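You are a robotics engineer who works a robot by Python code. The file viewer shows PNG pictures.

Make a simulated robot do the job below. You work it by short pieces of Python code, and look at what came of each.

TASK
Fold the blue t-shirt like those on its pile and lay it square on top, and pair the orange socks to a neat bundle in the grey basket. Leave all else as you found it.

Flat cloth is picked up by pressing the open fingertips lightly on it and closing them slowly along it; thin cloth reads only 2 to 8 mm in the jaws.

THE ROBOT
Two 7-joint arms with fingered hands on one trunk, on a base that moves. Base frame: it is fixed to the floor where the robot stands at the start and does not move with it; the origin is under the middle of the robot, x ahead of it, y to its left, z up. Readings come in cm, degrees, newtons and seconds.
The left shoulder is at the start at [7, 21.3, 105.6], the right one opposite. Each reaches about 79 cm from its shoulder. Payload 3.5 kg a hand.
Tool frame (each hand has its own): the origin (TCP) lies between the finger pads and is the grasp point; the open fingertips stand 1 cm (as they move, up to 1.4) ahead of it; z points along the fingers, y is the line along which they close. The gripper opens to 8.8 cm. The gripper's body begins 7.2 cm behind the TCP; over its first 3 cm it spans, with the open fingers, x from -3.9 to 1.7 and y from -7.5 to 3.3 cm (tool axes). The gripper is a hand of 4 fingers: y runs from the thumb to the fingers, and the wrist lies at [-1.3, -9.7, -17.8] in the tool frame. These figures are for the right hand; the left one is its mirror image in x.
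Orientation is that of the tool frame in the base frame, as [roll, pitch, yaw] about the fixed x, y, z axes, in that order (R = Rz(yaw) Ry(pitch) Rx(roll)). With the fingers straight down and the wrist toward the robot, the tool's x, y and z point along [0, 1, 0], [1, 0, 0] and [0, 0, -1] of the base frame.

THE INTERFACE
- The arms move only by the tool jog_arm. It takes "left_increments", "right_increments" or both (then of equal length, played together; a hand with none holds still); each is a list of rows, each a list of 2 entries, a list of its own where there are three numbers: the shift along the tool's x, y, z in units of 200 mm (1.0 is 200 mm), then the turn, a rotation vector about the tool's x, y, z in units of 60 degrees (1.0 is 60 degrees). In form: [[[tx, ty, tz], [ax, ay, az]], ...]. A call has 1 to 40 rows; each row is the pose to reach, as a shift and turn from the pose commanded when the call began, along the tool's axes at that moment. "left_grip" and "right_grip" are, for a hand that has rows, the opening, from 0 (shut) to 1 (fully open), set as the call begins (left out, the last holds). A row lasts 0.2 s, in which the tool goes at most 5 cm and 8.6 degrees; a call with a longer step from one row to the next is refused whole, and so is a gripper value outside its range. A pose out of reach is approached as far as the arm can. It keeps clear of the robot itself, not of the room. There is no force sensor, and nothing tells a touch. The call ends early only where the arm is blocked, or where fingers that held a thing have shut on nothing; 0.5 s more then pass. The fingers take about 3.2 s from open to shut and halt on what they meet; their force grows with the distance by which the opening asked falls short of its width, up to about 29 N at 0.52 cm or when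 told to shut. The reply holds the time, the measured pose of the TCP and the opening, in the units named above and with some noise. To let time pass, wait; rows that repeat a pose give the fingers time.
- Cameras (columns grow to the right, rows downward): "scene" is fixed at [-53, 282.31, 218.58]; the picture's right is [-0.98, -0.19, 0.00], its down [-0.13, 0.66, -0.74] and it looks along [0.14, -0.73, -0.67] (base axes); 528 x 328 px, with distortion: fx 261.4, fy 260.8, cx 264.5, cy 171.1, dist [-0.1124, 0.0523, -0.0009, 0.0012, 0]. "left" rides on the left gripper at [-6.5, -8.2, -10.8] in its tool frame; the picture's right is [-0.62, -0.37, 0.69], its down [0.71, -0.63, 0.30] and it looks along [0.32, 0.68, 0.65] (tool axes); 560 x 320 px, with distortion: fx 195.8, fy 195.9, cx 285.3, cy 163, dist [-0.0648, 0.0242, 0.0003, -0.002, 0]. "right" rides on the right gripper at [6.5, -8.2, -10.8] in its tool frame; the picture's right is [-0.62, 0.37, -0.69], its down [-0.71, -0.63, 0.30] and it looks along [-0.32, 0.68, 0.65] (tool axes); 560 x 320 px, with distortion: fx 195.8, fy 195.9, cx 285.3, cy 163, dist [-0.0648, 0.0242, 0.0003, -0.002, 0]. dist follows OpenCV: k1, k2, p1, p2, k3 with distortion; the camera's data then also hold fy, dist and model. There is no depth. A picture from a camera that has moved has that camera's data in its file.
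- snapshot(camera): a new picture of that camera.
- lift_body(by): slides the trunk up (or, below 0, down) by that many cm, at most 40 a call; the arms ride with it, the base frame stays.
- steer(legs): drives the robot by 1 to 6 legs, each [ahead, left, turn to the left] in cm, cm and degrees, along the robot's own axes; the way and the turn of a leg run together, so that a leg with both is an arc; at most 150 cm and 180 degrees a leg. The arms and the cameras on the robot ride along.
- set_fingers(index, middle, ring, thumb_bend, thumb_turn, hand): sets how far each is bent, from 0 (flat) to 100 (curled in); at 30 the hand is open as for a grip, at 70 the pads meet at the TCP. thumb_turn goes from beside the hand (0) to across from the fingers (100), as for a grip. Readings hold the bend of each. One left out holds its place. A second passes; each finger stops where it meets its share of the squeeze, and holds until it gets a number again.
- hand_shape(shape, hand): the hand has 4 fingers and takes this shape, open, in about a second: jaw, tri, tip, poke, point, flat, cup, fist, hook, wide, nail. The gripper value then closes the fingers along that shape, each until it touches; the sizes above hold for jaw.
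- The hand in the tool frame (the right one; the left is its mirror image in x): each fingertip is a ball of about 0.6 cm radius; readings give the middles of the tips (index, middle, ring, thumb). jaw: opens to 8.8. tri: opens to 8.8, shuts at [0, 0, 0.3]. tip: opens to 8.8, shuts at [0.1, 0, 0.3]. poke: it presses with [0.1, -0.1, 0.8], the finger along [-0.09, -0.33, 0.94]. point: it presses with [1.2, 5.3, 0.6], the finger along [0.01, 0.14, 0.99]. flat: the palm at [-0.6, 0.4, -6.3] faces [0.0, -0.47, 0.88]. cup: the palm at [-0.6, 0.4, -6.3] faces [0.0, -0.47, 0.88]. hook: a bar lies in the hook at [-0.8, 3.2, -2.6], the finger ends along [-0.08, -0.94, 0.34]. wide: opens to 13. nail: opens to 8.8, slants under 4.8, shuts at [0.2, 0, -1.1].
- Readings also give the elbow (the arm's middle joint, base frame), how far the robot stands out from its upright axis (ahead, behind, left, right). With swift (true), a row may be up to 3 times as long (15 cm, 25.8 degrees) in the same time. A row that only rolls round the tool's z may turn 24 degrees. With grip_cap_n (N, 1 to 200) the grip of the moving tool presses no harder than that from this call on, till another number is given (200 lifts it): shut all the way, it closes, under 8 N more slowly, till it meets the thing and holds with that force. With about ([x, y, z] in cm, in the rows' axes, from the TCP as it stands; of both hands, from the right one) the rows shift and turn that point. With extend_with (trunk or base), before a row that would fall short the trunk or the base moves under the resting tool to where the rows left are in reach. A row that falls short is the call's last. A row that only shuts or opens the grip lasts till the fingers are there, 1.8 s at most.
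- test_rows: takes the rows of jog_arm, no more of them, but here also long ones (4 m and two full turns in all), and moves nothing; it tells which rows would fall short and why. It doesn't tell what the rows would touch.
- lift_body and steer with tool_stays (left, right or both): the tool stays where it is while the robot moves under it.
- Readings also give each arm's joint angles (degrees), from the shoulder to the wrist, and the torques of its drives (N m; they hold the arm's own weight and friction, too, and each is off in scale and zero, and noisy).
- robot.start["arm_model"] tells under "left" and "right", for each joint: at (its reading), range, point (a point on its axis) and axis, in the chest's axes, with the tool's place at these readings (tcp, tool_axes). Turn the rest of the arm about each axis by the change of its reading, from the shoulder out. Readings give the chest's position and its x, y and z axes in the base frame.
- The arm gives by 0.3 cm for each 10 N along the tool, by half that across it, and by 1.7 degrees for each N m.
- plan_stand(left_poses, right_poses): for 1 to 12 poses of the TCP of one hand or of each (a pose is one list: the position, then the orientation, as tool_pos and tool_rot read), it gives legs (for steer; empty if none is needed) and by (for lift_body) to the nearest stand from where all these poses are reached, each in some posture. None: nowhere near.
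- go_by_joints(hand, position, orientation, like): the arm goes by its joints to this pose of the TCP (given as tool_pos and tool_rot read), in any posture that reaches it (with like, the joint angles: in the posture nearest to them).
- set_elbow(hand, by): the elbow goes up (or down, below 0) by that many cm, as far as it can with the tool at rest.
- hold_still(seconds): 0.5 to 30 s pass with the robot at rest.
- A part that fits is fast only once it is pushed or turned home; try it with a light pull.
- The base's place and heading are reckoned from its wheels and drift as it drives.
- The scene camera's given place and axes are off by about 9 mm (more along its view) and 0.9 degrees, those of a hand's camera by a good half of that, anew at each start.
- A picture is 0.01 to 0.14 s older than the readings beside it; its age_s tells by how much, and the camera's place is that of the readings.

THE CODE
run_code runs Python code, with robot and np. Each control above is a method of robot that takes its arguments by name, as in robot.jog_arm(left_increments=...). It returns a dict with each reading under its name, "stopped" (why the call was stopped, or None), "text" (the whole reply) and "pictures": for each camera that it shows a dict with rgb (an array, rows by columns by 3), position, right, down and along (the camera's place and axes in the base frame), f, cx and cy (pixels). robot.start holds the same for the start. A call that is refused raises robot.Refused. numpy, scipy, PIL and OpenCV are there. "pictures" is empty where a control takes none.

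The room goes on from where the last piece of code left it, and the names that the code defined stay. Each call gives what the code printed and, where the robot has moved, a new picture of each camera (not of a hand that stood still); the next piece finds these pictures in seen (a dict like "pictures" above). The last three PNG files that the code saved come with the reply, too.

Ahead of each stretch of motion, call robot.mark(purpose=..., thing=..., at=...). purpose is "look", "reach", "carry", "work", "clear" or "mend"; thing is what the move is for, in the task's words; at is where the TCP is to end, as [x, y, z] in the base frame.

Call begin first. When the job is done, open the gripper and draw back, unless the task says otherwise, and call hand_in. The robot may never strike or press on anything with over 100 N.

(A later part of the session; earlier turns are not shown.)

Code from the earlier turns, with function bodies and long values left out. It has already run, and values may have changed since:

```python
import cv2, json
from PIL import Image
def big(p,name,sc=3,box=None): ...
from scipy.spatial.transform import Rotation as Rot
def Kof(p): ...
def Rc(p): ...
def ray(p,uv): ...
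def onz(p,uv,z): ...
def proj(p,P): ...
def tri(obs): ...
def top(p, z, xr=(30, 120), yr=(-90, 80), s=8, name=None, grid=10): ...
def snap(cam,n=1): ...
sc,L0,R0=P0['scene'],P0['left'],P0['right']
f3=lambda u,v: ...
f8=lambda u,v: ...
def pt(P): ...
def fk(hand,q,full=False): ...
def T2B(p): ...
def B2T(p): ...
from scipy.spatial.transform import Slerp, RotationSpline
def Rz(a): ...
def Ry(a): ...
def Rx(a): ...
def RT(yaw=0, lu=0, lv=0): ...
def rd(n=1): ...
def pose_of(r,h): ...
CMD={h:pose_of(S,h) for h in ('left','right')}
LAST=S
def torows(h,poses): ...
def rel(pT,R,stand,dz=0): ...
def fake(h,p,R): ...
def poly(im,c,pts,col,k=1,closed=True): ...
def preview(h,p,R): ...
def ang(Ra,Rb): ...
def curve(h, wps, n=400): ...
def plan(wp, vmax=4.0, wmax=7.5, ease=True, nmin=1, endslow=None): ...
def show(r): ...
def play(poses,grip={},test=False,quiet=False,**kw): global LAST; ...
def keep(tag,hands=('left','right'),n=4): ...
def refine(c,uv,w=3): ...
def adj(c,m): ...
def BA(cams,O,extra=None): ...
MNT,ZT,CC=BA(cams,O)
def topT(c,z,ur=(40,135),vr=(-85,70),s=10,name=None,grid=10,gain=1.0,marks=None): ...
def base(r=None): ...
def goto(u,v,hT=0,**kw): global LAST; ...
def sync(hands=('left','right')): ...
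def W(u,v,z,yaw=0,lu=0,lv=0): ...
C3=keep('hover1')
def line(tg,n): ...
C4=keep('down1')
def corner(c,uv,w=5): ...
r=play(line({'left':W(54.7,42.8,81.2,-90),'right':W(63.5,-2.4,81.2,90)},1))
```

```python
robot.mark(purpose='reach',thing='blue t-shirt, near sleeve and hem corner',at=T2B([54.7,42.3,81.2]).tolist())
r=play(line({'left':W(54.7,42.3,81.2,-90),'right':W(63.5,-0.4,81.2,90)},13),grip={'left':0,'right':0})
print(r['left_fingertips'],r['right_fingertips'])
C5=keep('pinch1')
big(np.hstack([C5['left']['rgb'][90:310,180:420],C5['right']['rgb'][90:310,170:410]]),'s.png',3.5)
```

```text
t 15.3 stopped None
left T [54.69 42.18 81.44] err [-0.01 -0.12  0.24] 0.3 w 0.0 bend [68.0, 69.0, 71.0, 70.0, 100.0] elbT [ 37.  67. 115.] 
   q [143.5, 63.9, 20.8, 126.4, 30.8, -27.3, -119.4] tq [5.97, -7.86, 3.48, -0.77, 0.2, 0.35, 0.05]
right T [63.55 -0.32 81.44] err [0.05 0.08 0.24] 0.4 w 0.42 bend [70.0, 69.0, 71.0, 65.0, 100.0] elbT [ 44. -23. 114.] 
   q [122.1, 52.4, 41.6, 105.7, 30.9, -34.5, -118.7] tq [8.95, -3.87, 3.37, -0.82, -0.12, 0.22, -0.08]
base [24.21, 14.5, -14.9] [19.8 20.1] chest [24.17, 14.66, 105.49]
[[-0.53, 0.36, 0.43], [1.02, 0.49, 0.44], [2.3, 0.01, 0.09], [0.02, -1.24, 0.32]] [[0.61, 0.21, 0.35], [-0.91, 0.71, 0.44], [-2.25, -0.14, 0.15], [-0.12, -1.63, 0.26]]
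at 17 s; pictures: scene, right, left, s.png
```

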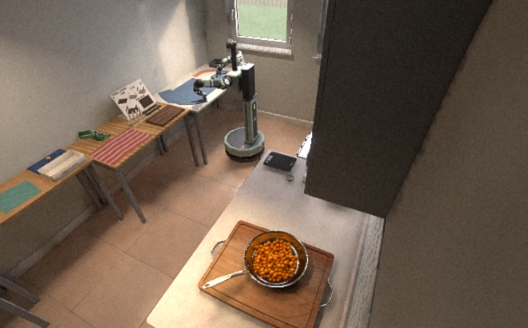

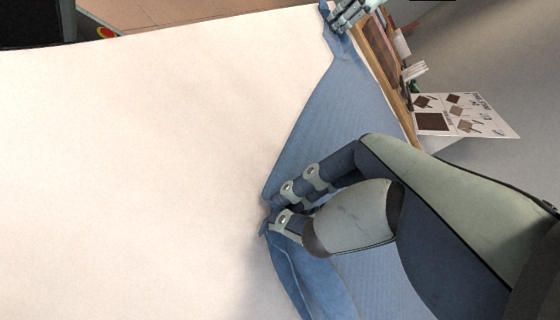

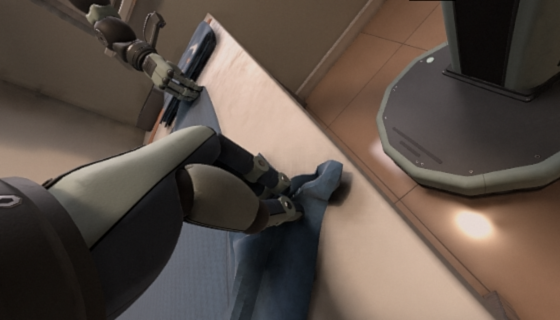

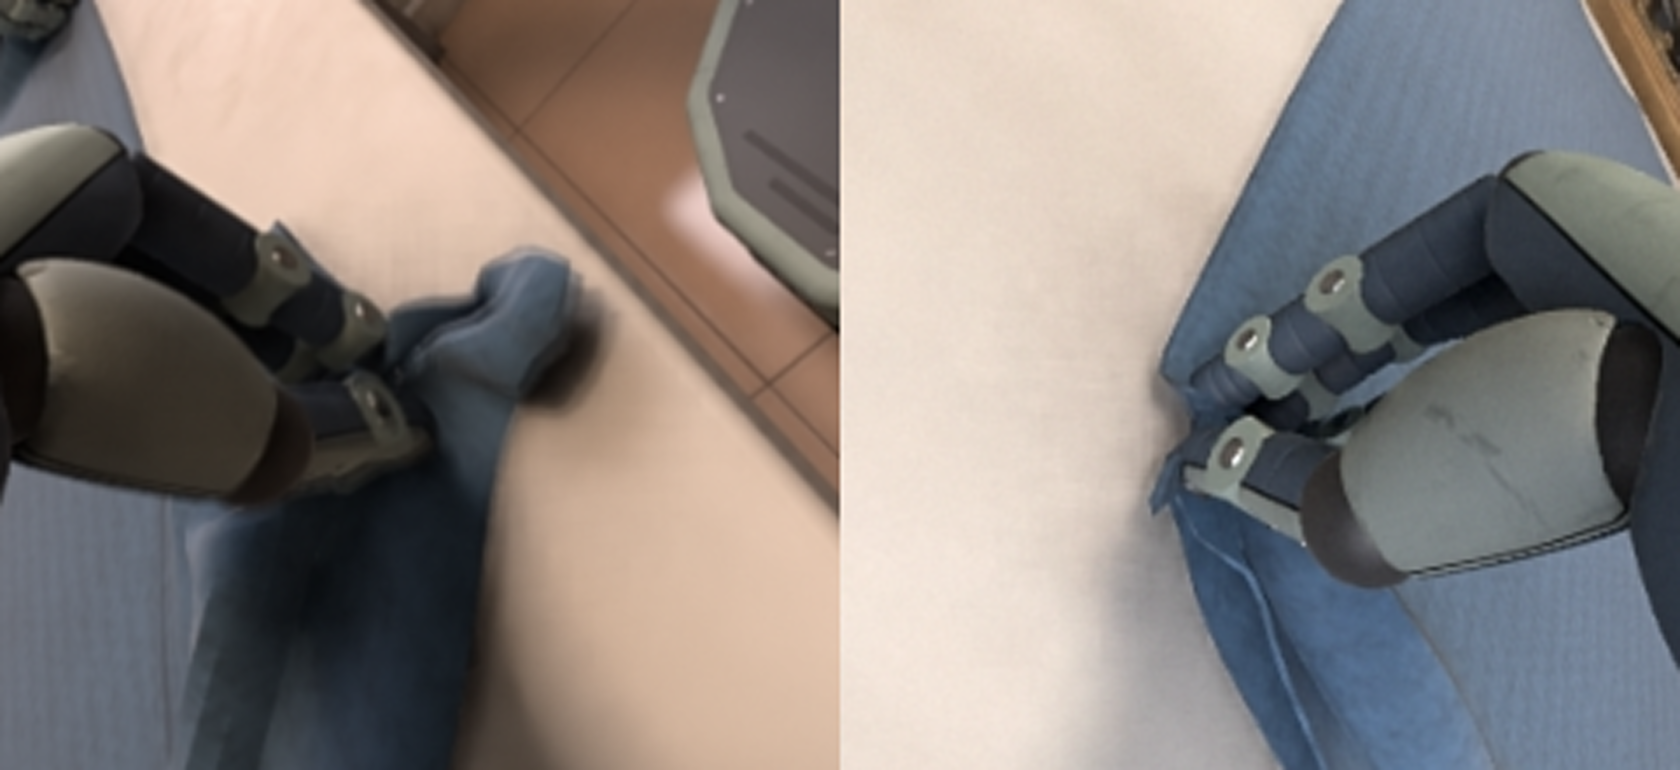

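```python
robot.mark(purpose='work',thing='blue t-shirt, near side',at=T2B([42.5,42.3,86]).tolist())
r=play(line({'left':W(53.5,42.3,84.5,-90,3),'right':W(62.5,-0.4,84,90)},[0.15,0.4,0.7,1.0]))
print(r['left_fingertips'],r['right_fingertips'])
C5=keep('lift1',n=1)
big(C5['right'],'r.png',3);big(np.clip(C5['left']['rgb']*1.4,0,255).astype(np.uint8),'l.png',3)
```

```text
t 17.8 stopped None
left T [53.5  42.32 84.54] err [-0.    0.02  0.04] 0.3 w 0.0 bend [68.0, 70.0, 72.0, 70.0, 100.0] elbT [ 36.  68. 116.] 
   q [150.6, 64.4, 20.7, 127.9, 35.6, -33.4, -115.0] tq [7.15, -7.98, 4.8, -1.39, -0.52, -0.24, 0.04]
right T [62.44 -0.38 84.04] err [-0.06  0.02  0.04] 0.3 w 0.0 bend [71.0, 71.0, 72.0, 64.0, 100.0] elbT [ 42. -24. 115.] 
   q [127.4, 54.6, 41.5, 109.3, 33.8, -35.7, -116.9] tq [10.72, -4.44, 4.79, -1.72, -0.68, -0.15, -0.04]
base [24.21, 14.51, -14.9] [19.8 20.1] chest [24.24, 14.65, 105.49]
[[-0.51, 0.24, 0.39], [1.12, 0.39, 0.4], [2.36, -0.07, 0.02], [0.0, -1.18, 0.39]] [[0.51, 0.13, 0.3], [-0.97, 0.31, 0.35], [-2.26, -0.18, 0.06], [-0.06, -1.17, 0.18]]
at 19 s; pictures: scene, right, left, r.png, l.png
```

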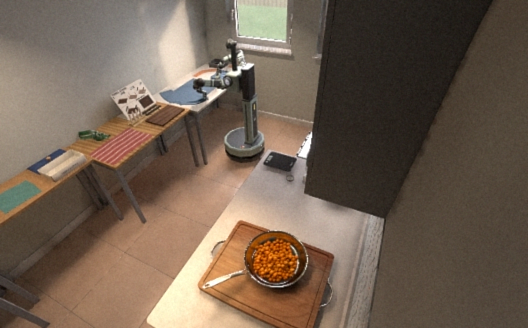

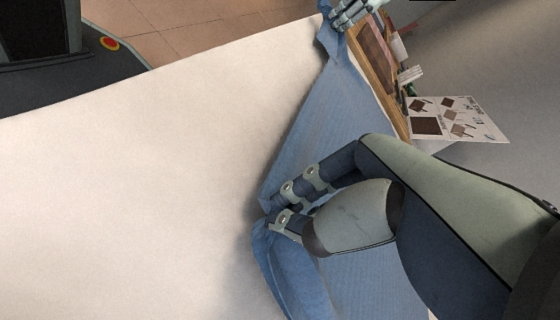

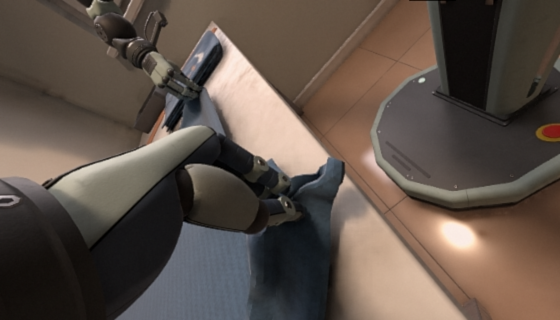

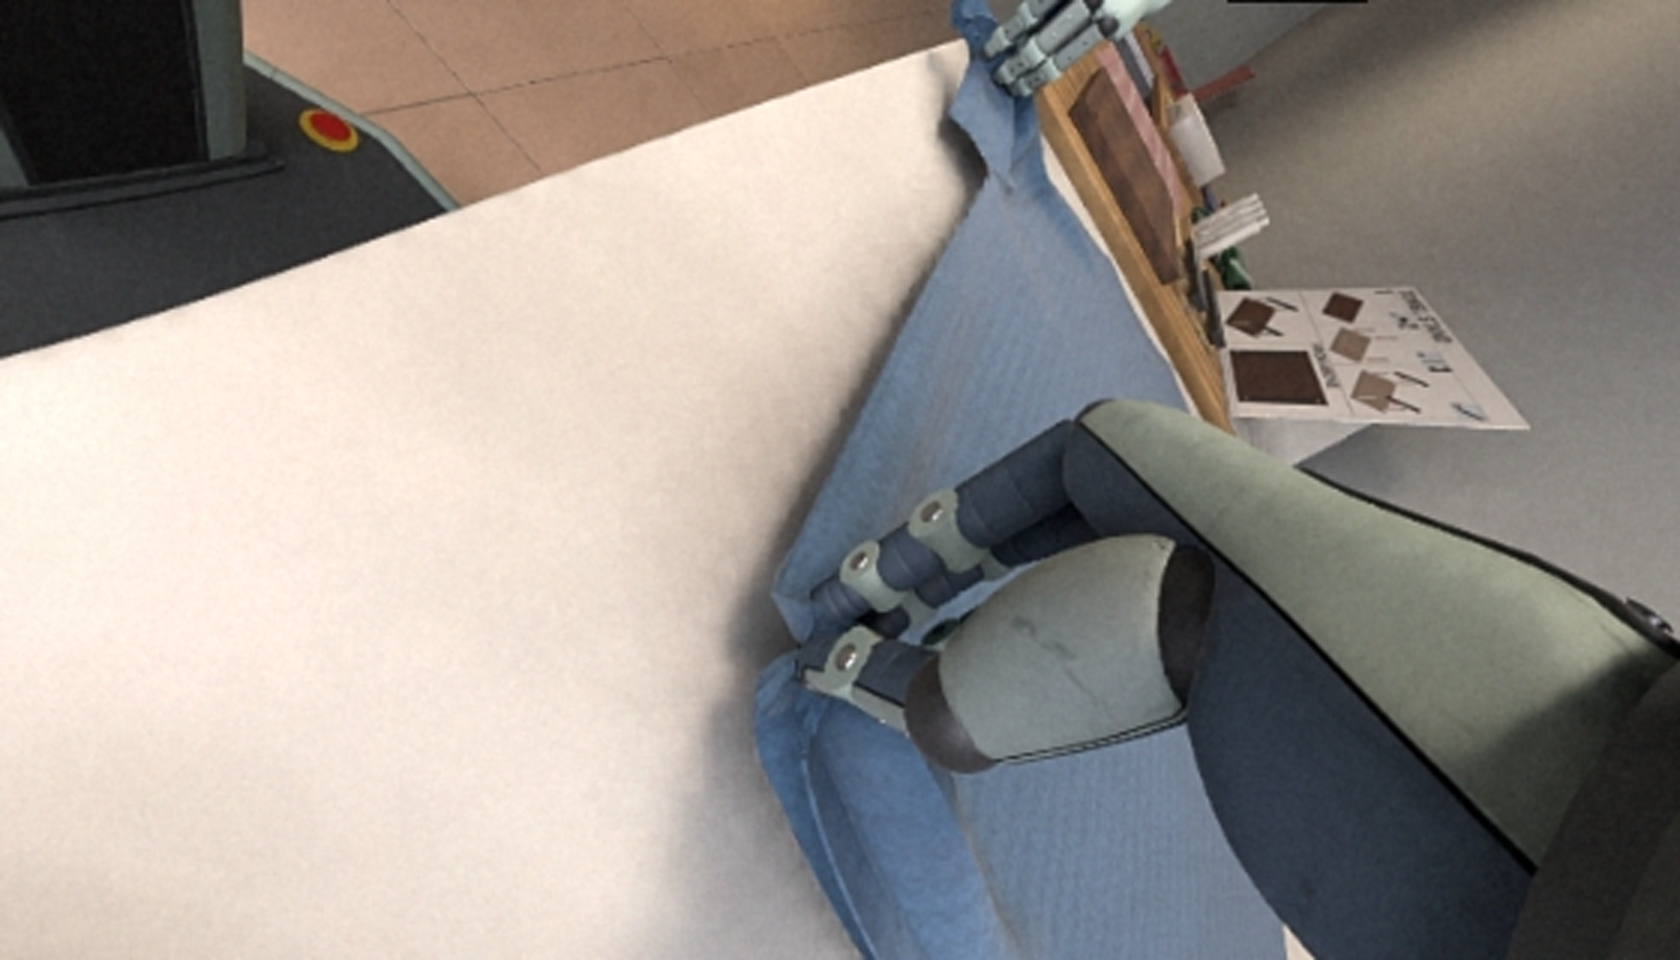

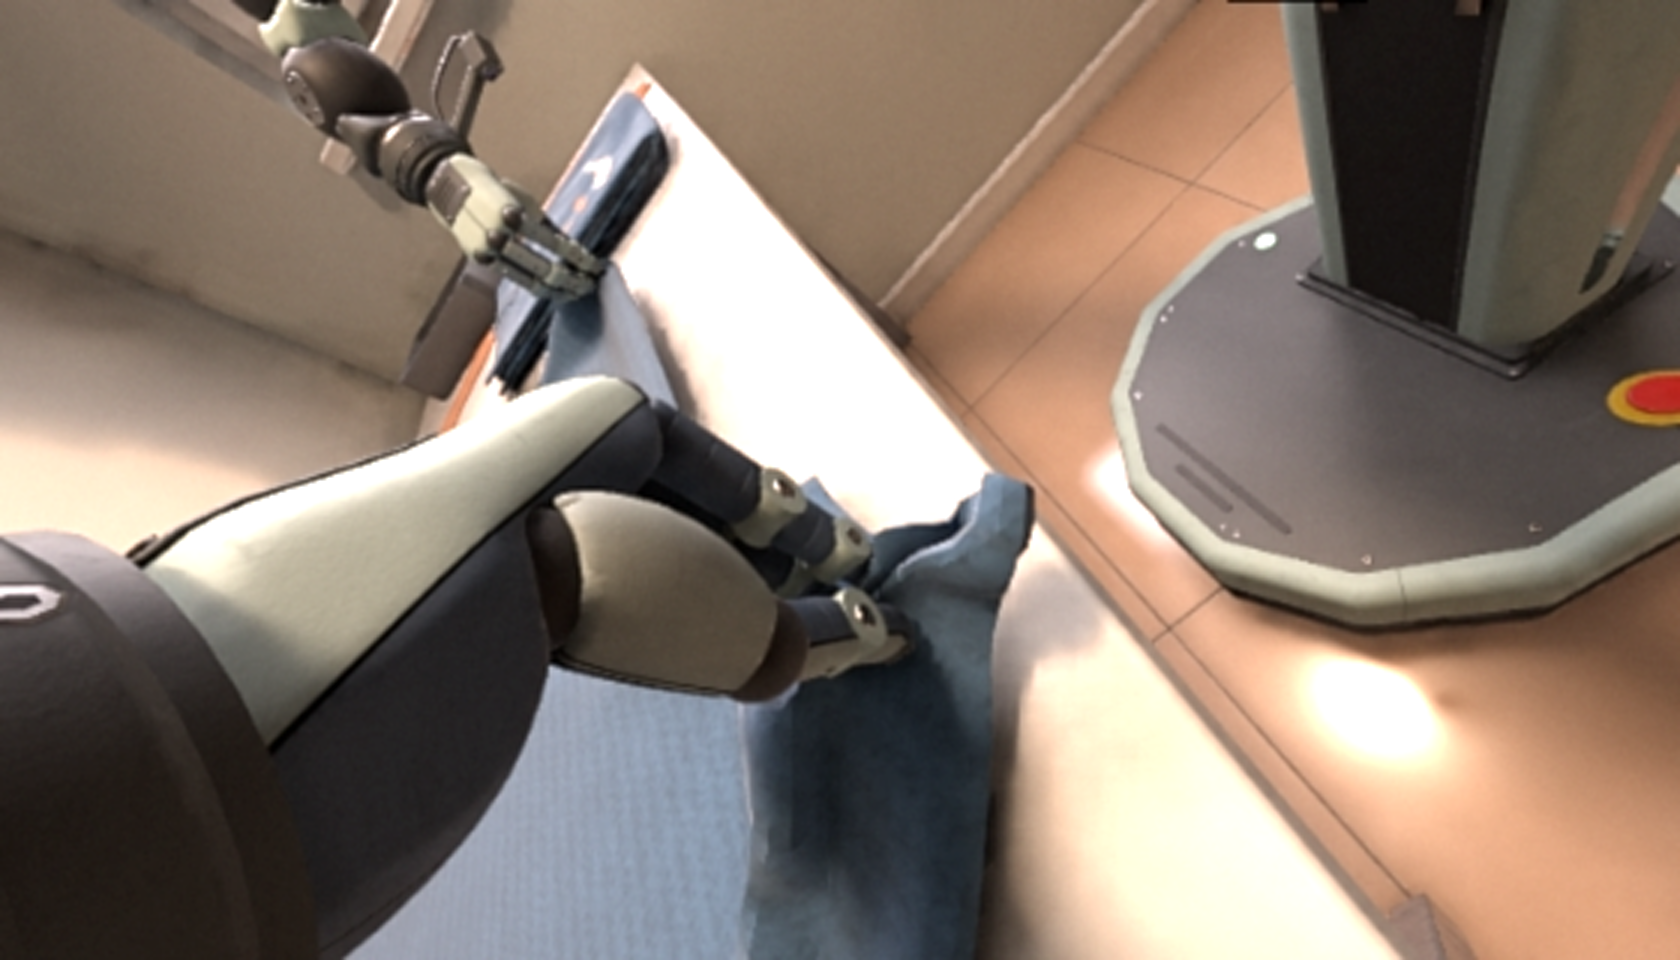

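```python
pl=plan({'left':[W(42.5,42.3,85.5,-90,17)],'right':[W(51.2,-0.4,84.8,90,8)]},vmax=2.2)
r=play(pl)
C6=keep('drag1',n=1);s6=snap('scene',6)
a=topT(adj(C6['left'],MNT['left']),81,(35,125),(-20,70),8,gain=1.2);b=topT(adj(C6['right'],MNT['right']),81,(35,125),(-20,70),8)
Image.fromarray(np.hstack([a,b])).save('l.png')
Image.fromarray(np.hstack([topT(sc,81,(35,135),(-30,70),7),topT(s6,81,(35,135),(-30,70),7)])).save('s.png')
```

```text
t 25.1 stopped None
left T [42.58 42.26 85.47] err [ 0.08 -0.04 -0.03] 0.2 w 0.0 bend [68.0, 70.0, 72.0, 70.0, 100.0] elbT [ 31.  71. 108.] 
   q [154.7, 84.7, 31.1, 141.9, 62.1, -38.9, -108.1] tq [5.14, -9.41, 4.23, -0.81, -0.5, -0.32, 0.06]
right T [51.24 -0.38 84.78] err [ 0.04  0.02 -0.02] 0.5 w 0.0 bend [71.0, 71.0, 72.0, 64.0, 100.0] elbT [ 36. -28. 114.] 
   q [139.1, 67.9, 37.4, 129.9, 43.9, -33.3, -110.8] tq [8.08, -6.06, 4.4, -1.24, -0.57, -0.22, -0.04]
base [24.21, 14.51, -14.9] [19.8 20.1] chest [24.21, 14.65, 105.53]
at 27 s; pictures: scene, right, left, l.png, s.png
```

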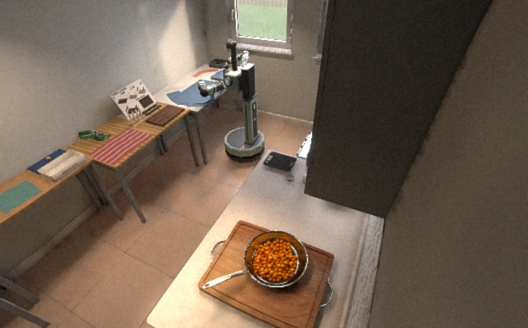

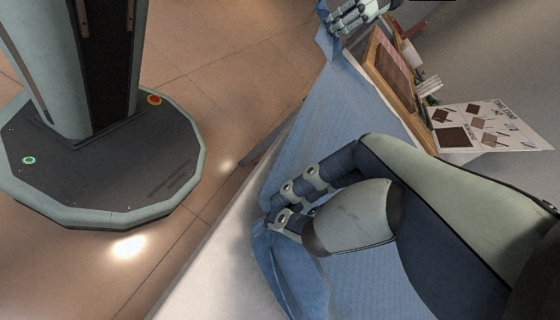

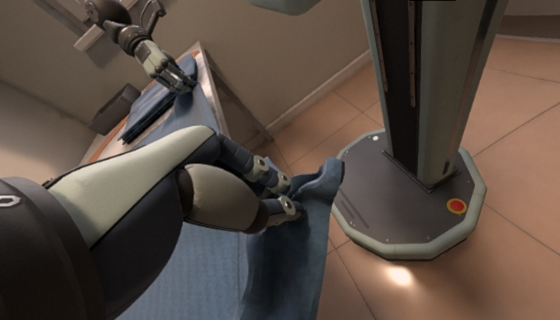

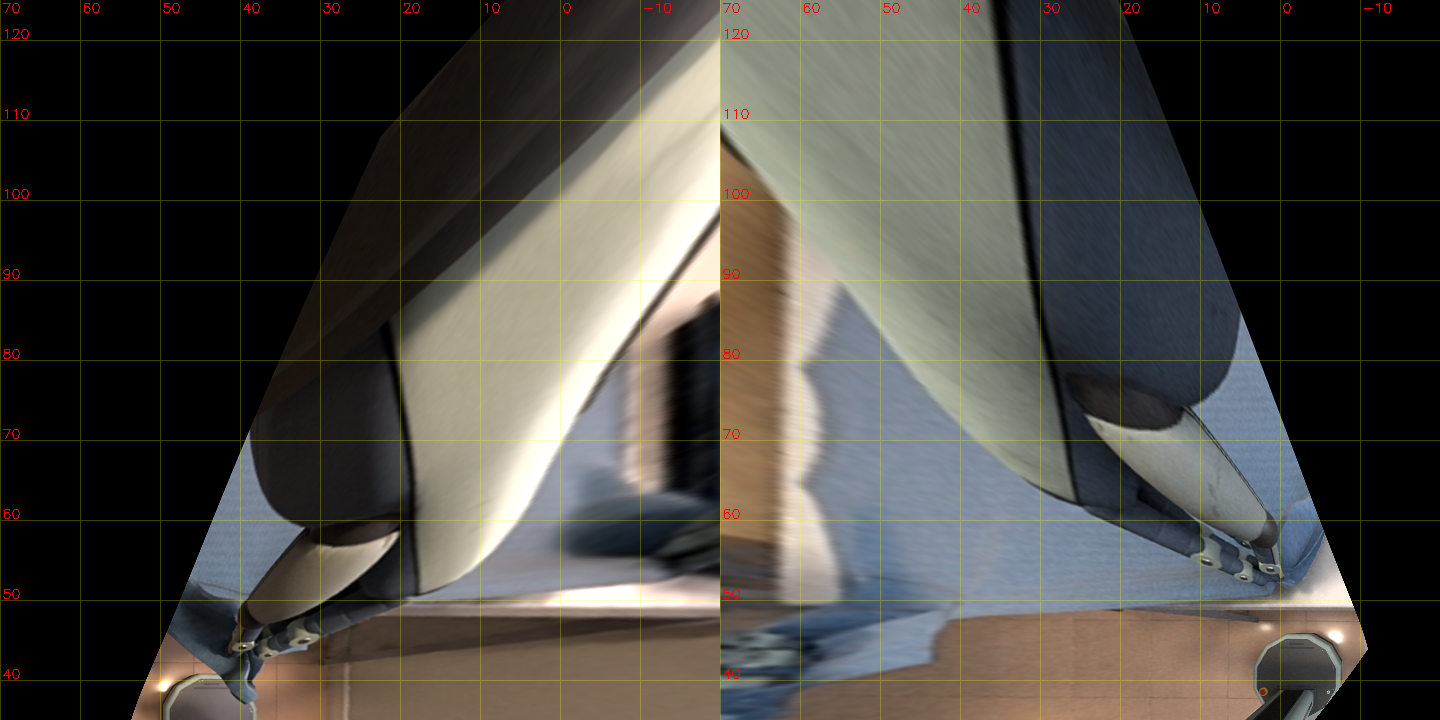

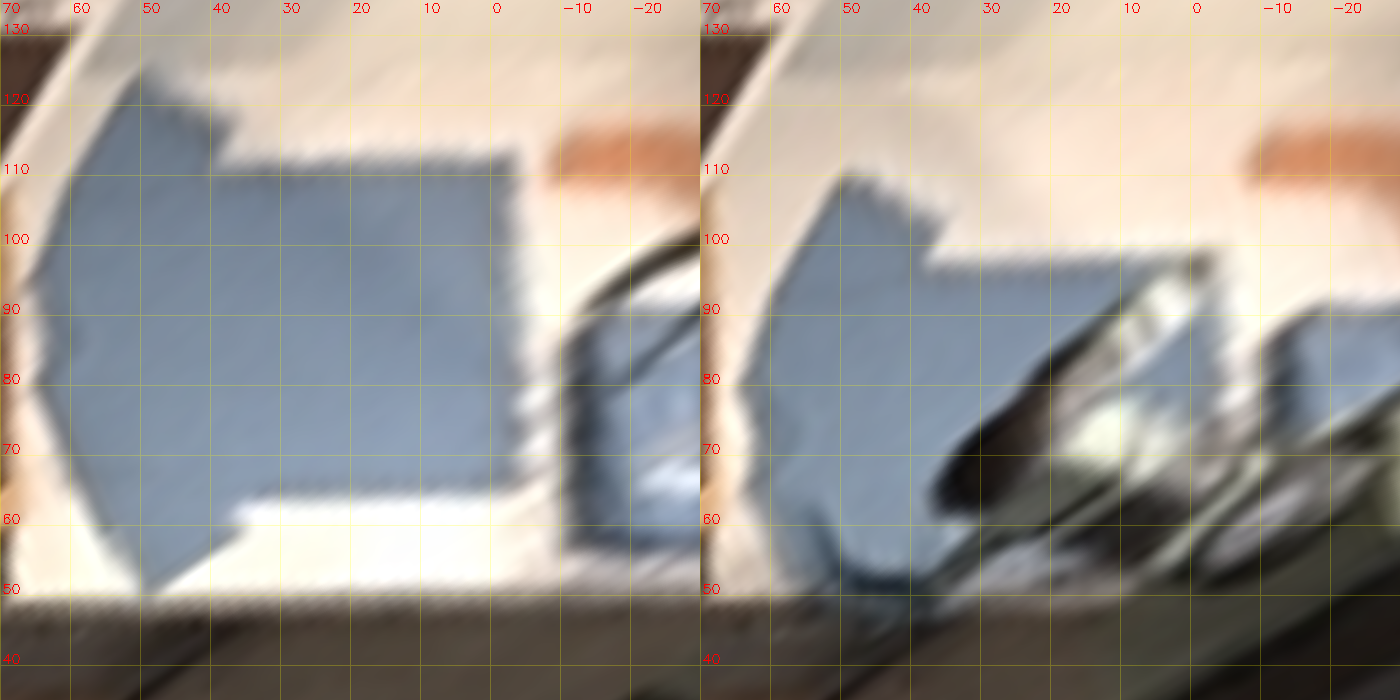

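```python
Lp=[W(44.5,42.3,90,-90,24),W(49,42.3,93.5,-90,30)];Rp=[W(51.4,-0.4,86,90,18),W(52,-0.4,86.8,90,30)]
for le in (45,55,65):
    r=play({'left':Lp+[W(66-10,42.3,91,-90,(30+le)/2),W(74-10,42.3,85,-90,le)],'right':Rp+[W(63-10,-0.4,86,90,(30+le)/2),W(65-10,-0.6,84.5,90,le)]},test=True)
```

```text
4 rows: every row is in reach
4 rows: every row is in reach
4 rows: left hand would fall short: row 4 (row 4: the arm would meet the robot's body; short by 3.1 cm and 5.0 degrees; no clear posture reaches the last pose from here; it does with the base 10.0 cm ahead and 0.0 to the left; it does with the tool turned by [-7.0, -9.0, 10.0] degrees about the base axes; with extend_with the robot looks for a place from which the rows are in reach)
at 27 s; pictures: scene
```

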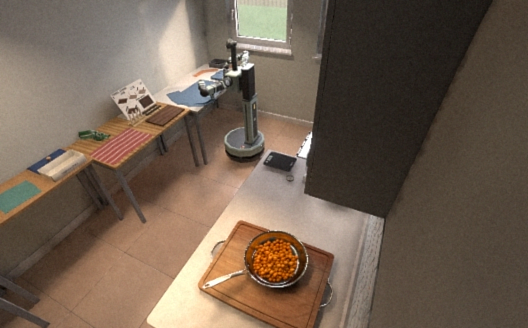

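```python
robot.mark(purpose='work',thing='blue t-shirt, near side',at=T2B([73,42.3,85]).tolist())
r=play(plan({'left':Lp,'right':Rp},vmax=2.8,wmax=6),quiet=True)
def step(a,l=0,t=0,**kw):
    global LAST
    r=robot.steer(legs=[[a,l,t]],**kw);LAST=r;sync();show(r);return r
r=step(9.5)
r=play(plan({'left':[W(66,42.3,90.5,-90,43),W(71.5,42.3,86,-90,52)],'right':[W(63,-0.5,86,90,43),W(63.8,-0.6,85,90,55)]},vmax=2.8,wmax=6))
C7=keep('fold1',n=1)
a=topT(adj(C7['left'],MNT['left']),81.5,(45,105),(-20,70),9,gain=1.2);b=topT(adj(C7['right'],MNT['right']),81.5,(45,105),(-20,70),9)
Image.fromarray(np.hstack([a,b])).save('s.png')
big(C7['right'],'r.png',3);big(np.clip(C7['left']['rgb']*1.3,0,255).astype(np.uint8),'l.png',3)
```

```text
t 30.2 stopped None
left T [58.62 42.11 93.43] err [0. 0. 0.] 0.0 w 0.0 bend [68.0, 70.0, 72.0, 70.0, 100.0] elbT [ 47.  66. 117.] 
   q [146.1, 61.5, 39.0, 119.3, 53.8, -63.9, -102.2] tq [8.97, -6.44, 5.14, -1.49, -0.32, -0.31, 0.1]
right T [61.5  -0.55 86.74] err [0. 0. 0.] 0.0 w 0.0 bend [71.0, 71.0, 72.0, 64.0, 100.0] elbT [ 51. -24. 116.] 
   q [130.3, 53.9, 39.2, 112.8, 42.4, -57.1, -103.6] tq [10.88, -4.03, 4.51, -0.95, -0.35, -0.26, 0.0]
base [33.35, 12.11, -15.3] [29.3 20.1] chest [33.47, 12.18, 105.4]
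t 32.5 stopped None
left T [71.41 42.24 86.06] err [-0.09 -0.06  0.06] 0.2 w 0.0 bend [68.0, 70.0, 72.0, 70.0, 100.0] elbT [ 63.  53. 113.] 
   q [110.7, 25.9, 27.9, 65.7, 37.2, -97.3, -107.5] tq [15.85, -0.99, 3.03, -2.86, -0.05, -0.34, 0.02]
right T [63.8  -0.63 85.1 ] err [-0.   -0.03  0.1 ] 0.4 w 0.0 bend [71.0, 71.0, 72.0, 64.0, 100.0] elbT [ 59. -18. 113.] 
   q [113.9, 36.8, 35.9, 88.5, 40.4, -82.3, -101.9] tq [12.92, -2.46, 3.15, -1.61, -0.17, -0.53, -0.05]
base [33.37, 12.1, -15.3] [29.3 20.1] chest [33.49, 12.14, 105.4]
at 33 s; pictures: scene, right, left, s.png, r.png, l.png
```

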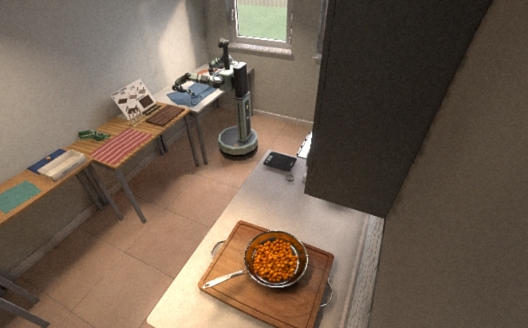

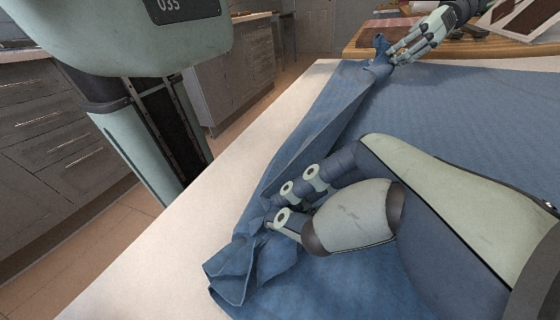

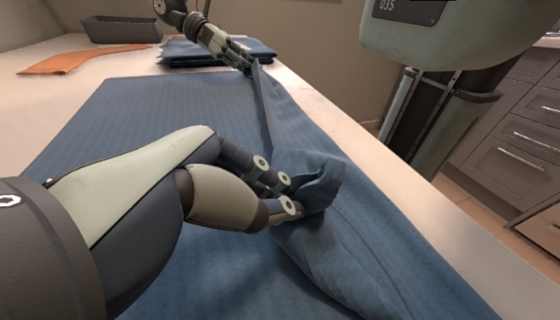

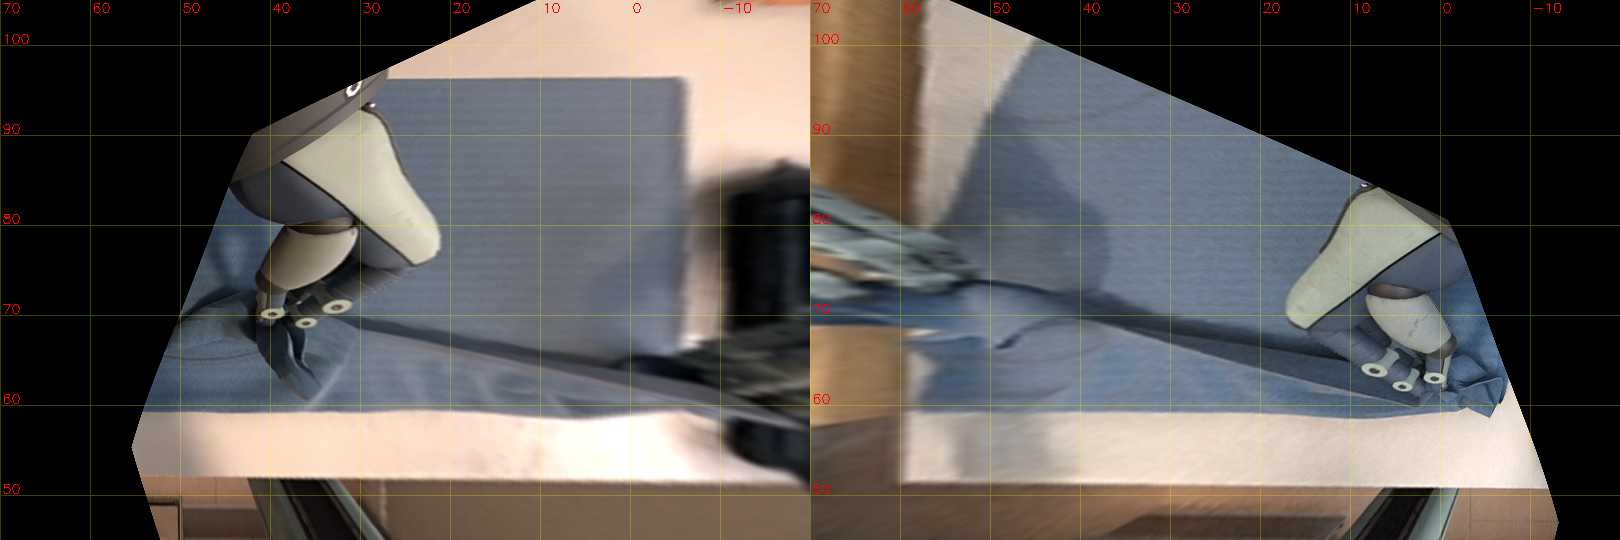

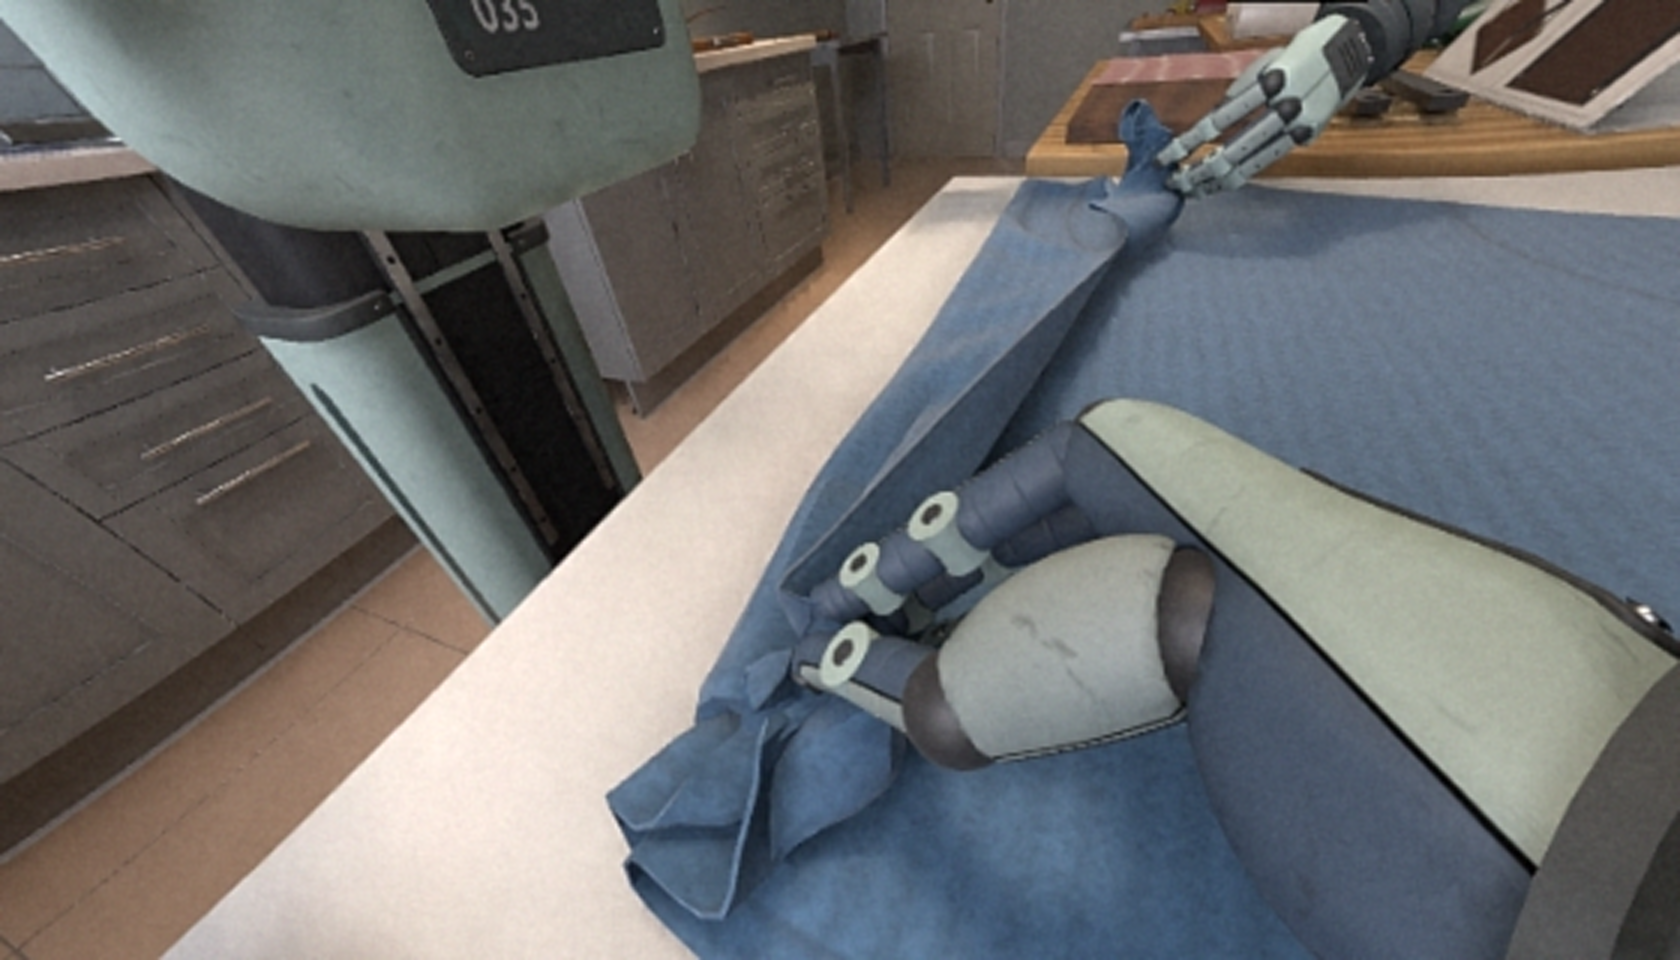

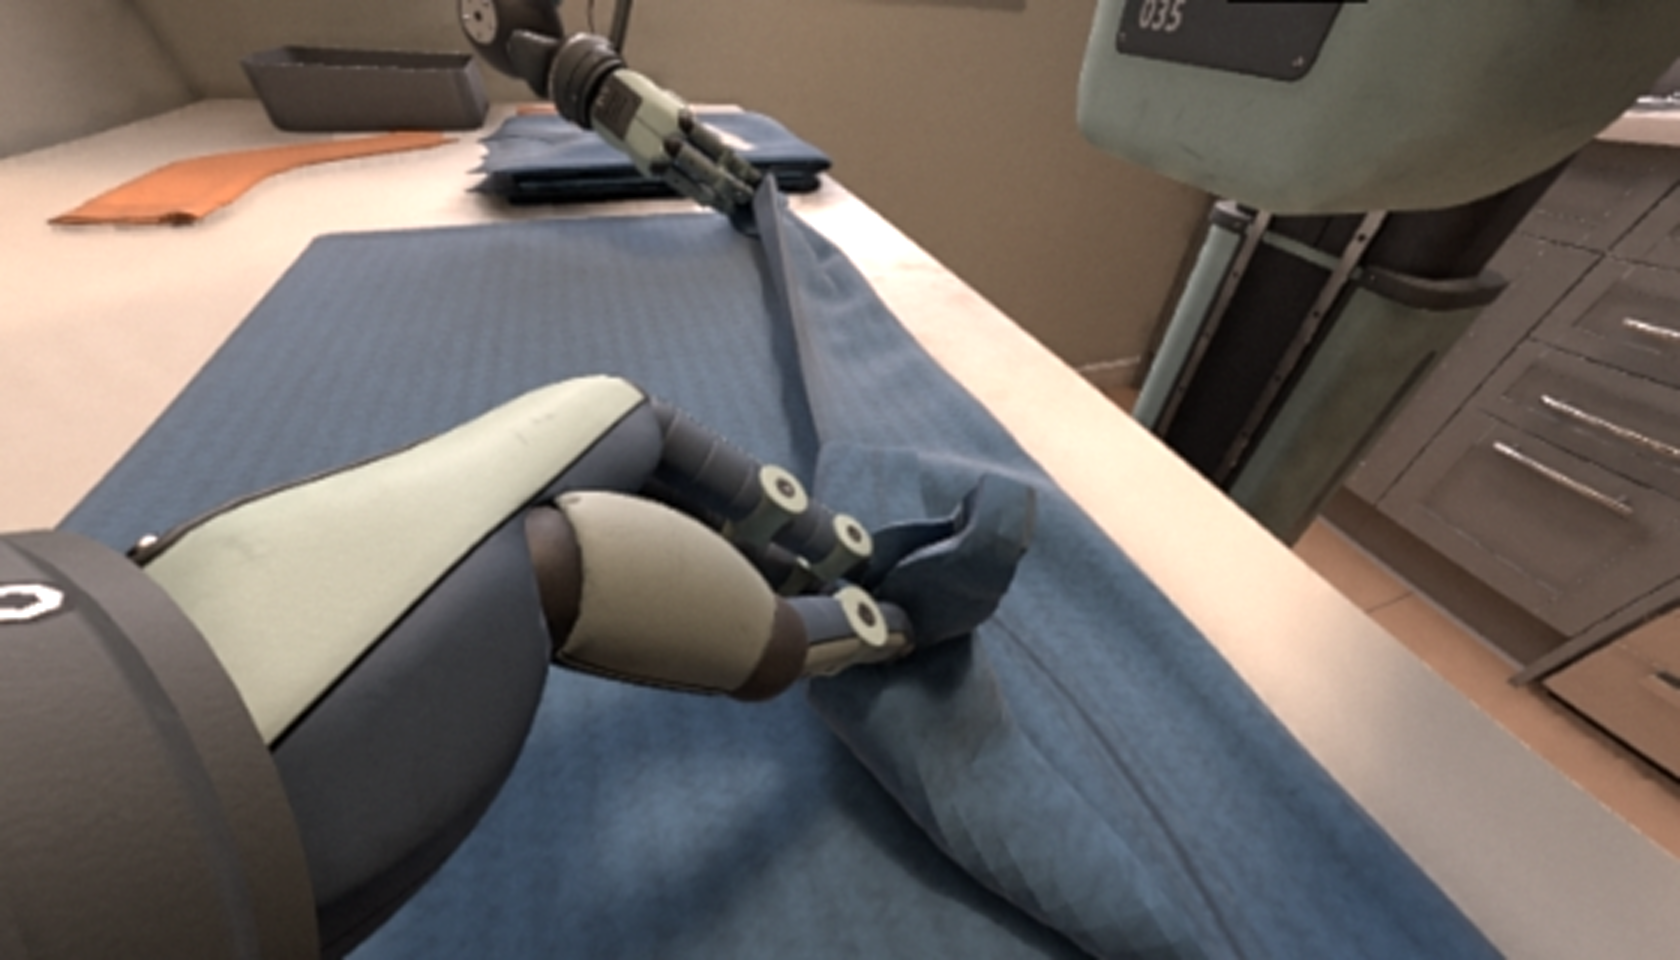

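```python
r=play(line({'left':W(72.7,42.3,84.6,-90,52),'right':W(64.8,-1.0,84.4,90,57)},[0.4,0.8,1.0]),quiet=True)
robot.mark(purpose='clear',thing='blue t-shirt, near side',at=T2B([82,42.3,92]).tolist())
r=play(line({'left':W(73.5,42.3,84.9,-90,50),'right':W(65.6,-1.0,84.7,90,56)},6),grip={'left':0.55,'right':0.55})
C8=keep('rel1',n=1)
big(C8['right'],'r.png',3);big(np.clip(C8['left']['rgb']*1.3,0,255).astype(np.uint8),'l.png',3)
```

```text
t 35.8 stopped None
left T [73.39 42.29 84.9 ] err [-0.11 -0.01  0.  ] 0.3 w 4.8 bend [48.0, 48.0, 48.0, 48.0, 100.0] elbT [ 64.  51. 111.] 
   q [106.8, 22.6, 27.0, 57.6, 37.5, -100.1, -110.5] tq [16.22, -2.01, 2.64, -3.5, -0.19, -0.59, 0.06]
right T [65.54 -1.03 84.7 ] err [-0.06 -0.03  0.  ] 0.4 w 4.83 bend [48.0, 48.0, 48.0, 49.0, 100.0] elbT [ 60. -16. 113.] 
   q [112.1, 32.6, 33.1, 81.9, 38.5, -87.1, -102.9] tq [13.91, -2.4, 3.26, -2.06, -0.29, -0.63, 0.0]
base [33.37, 12.1, -15.3] [29.3 20.1] chest [33.49, 12.16, 105.38]
at 36 s; pictures: scene, right, left, r.png, l.png
```

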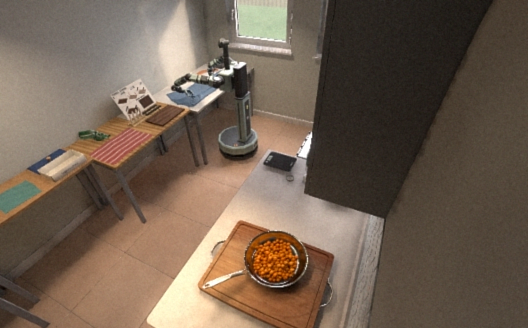

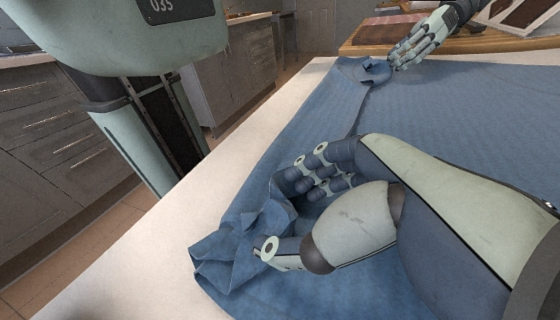

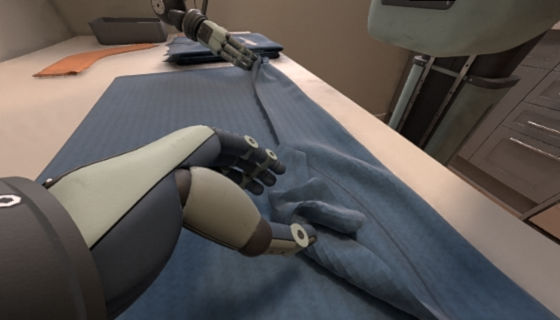

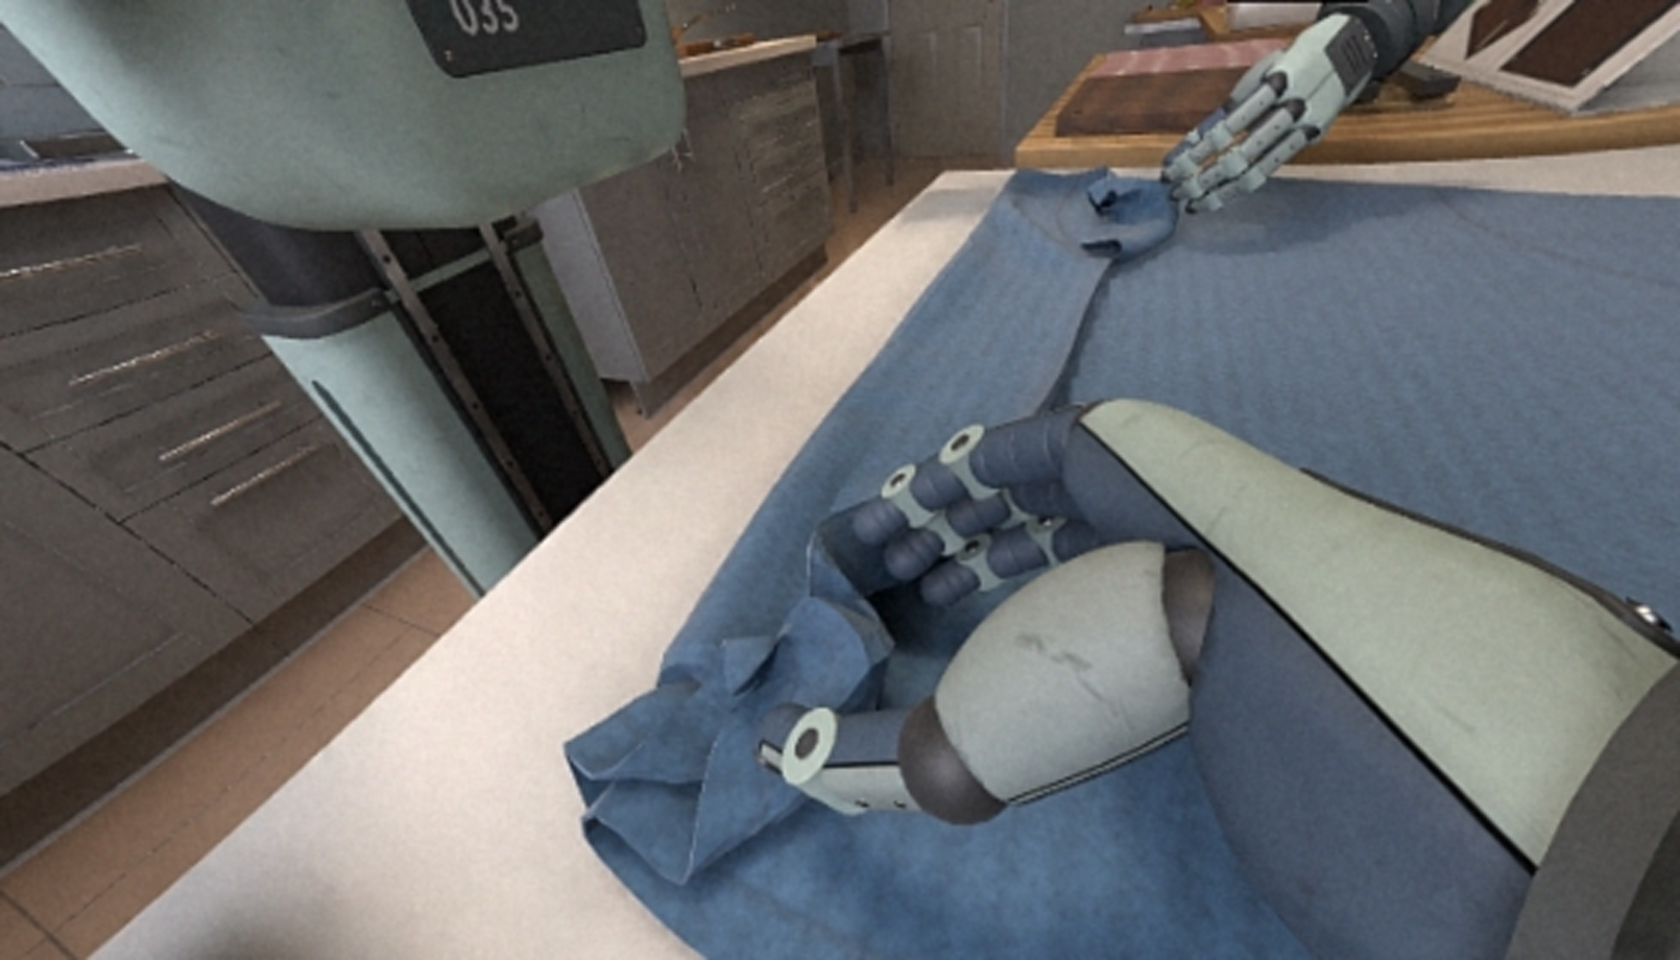

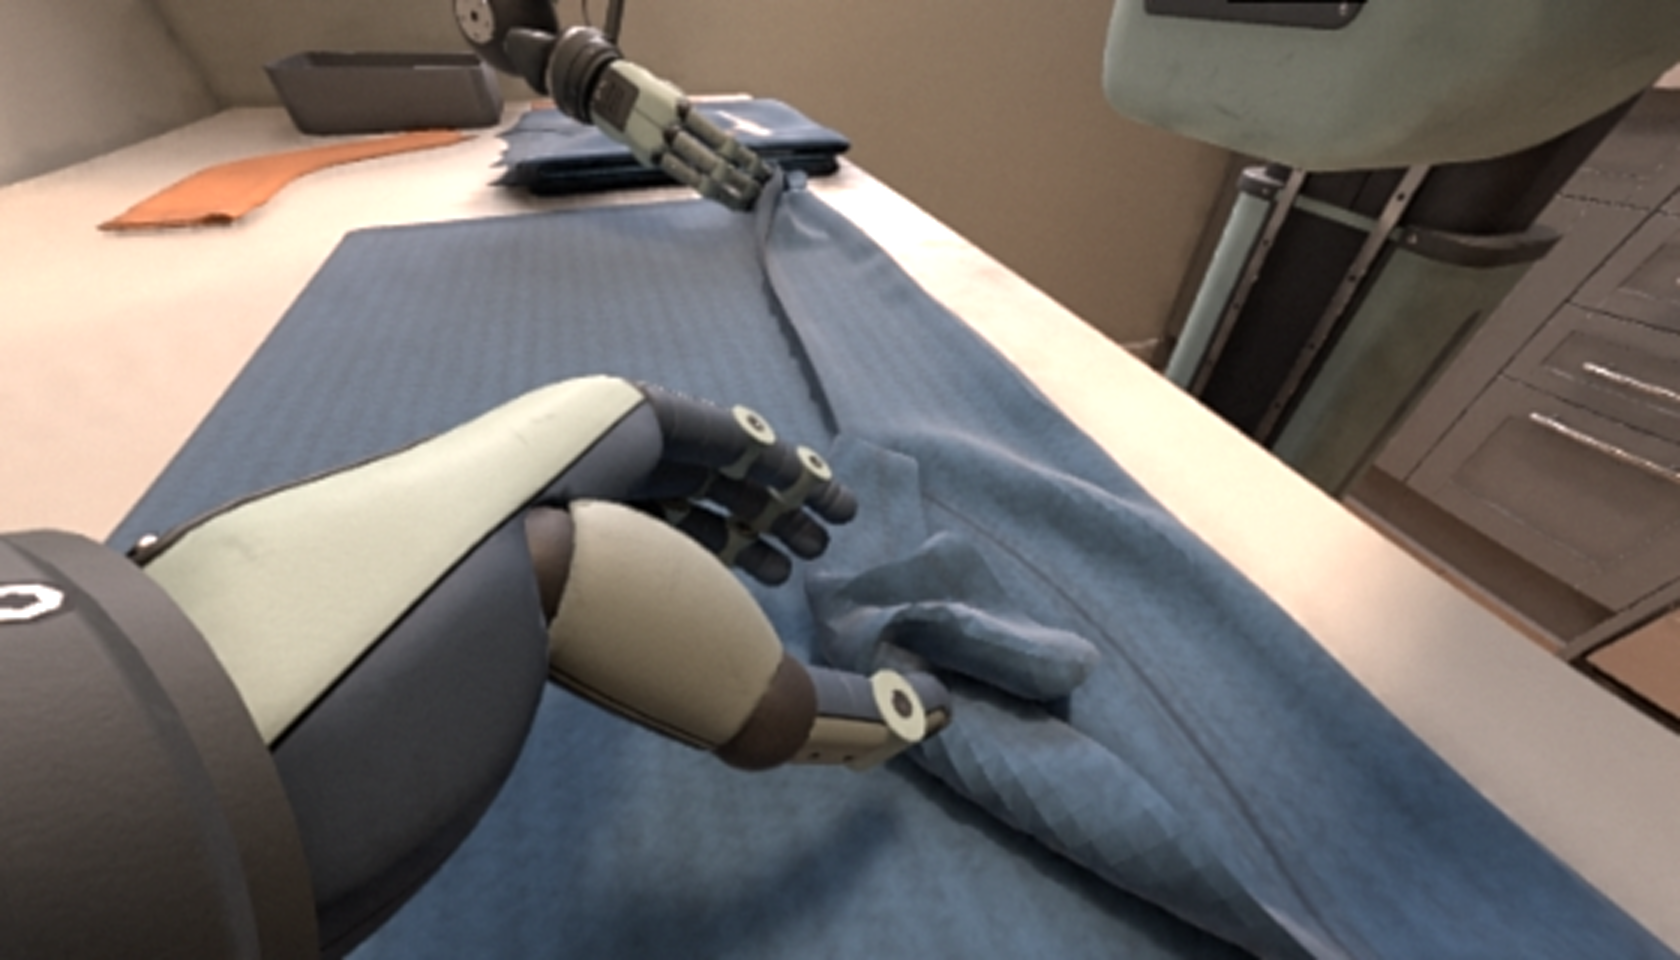

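```python
pl=plan({'left':[W(76,42.3,87,-90,40),W(83,42,94,-88,5)],'right':[W(69.5,-1,85.3,90,48),W(78,-1.5,93,88,5)]},vmax=3.2,wmax=7.5)
play(pl,test=True)
r=play(pl)
C9=keep('aft1',n=2)
a=topT(adj(C9['left'],MNT['left']),81,(45,115),(-20,70),9,gain=1.2);b=topT(adj(C9['right'],MNT['right']),81,(45,115),(-20,70),9)
Image.fromarray(np.hstack([a,b])).save('s.png')
big(C9['right'],'r.png',3);big(np.clip(C9['left']['rgb']*1.3,0,255).astype(np.uint8),'l.png',3)
```

```text
10 rows: every row is in reach
t 38.1 stopped None
left T [82.9  41.95 94.07] err [-0.1  -0.05  0.07] 0.2 w 4.8 bend [48.0, 48.0, 48.0, 48.0, 100.0] elbT [ 58.  56. 119.] 
   q [127.8, 34.3, 39.8, 71.5, 36.1, -66.5, -115.2] tq [14.76, -4.32, 4.27, -3.44, -0.47, -0.23, 0.06]
right T [77.95 -1.47 93.08] err [-0.05  0.03  0.08] 0.4 w 4.83 bend [48.0, 48.0, 48.0, 49.0, 100.0] elbT [ 54. -19. 120.] 
   q [133.0, 41.0, 40.1, 87.7, 34.9, -58.3, -111.8] tq [12.89, -3.57, 4.38, -2.44, -0.77, -0.07, -0.02]
base [33.37, 12.1, -15.3] [29.3 20.1] chest [33.44, 12.19, 105.42]
at 38 s; pictures: scene, right, left, s.png, r.png, l.png
```

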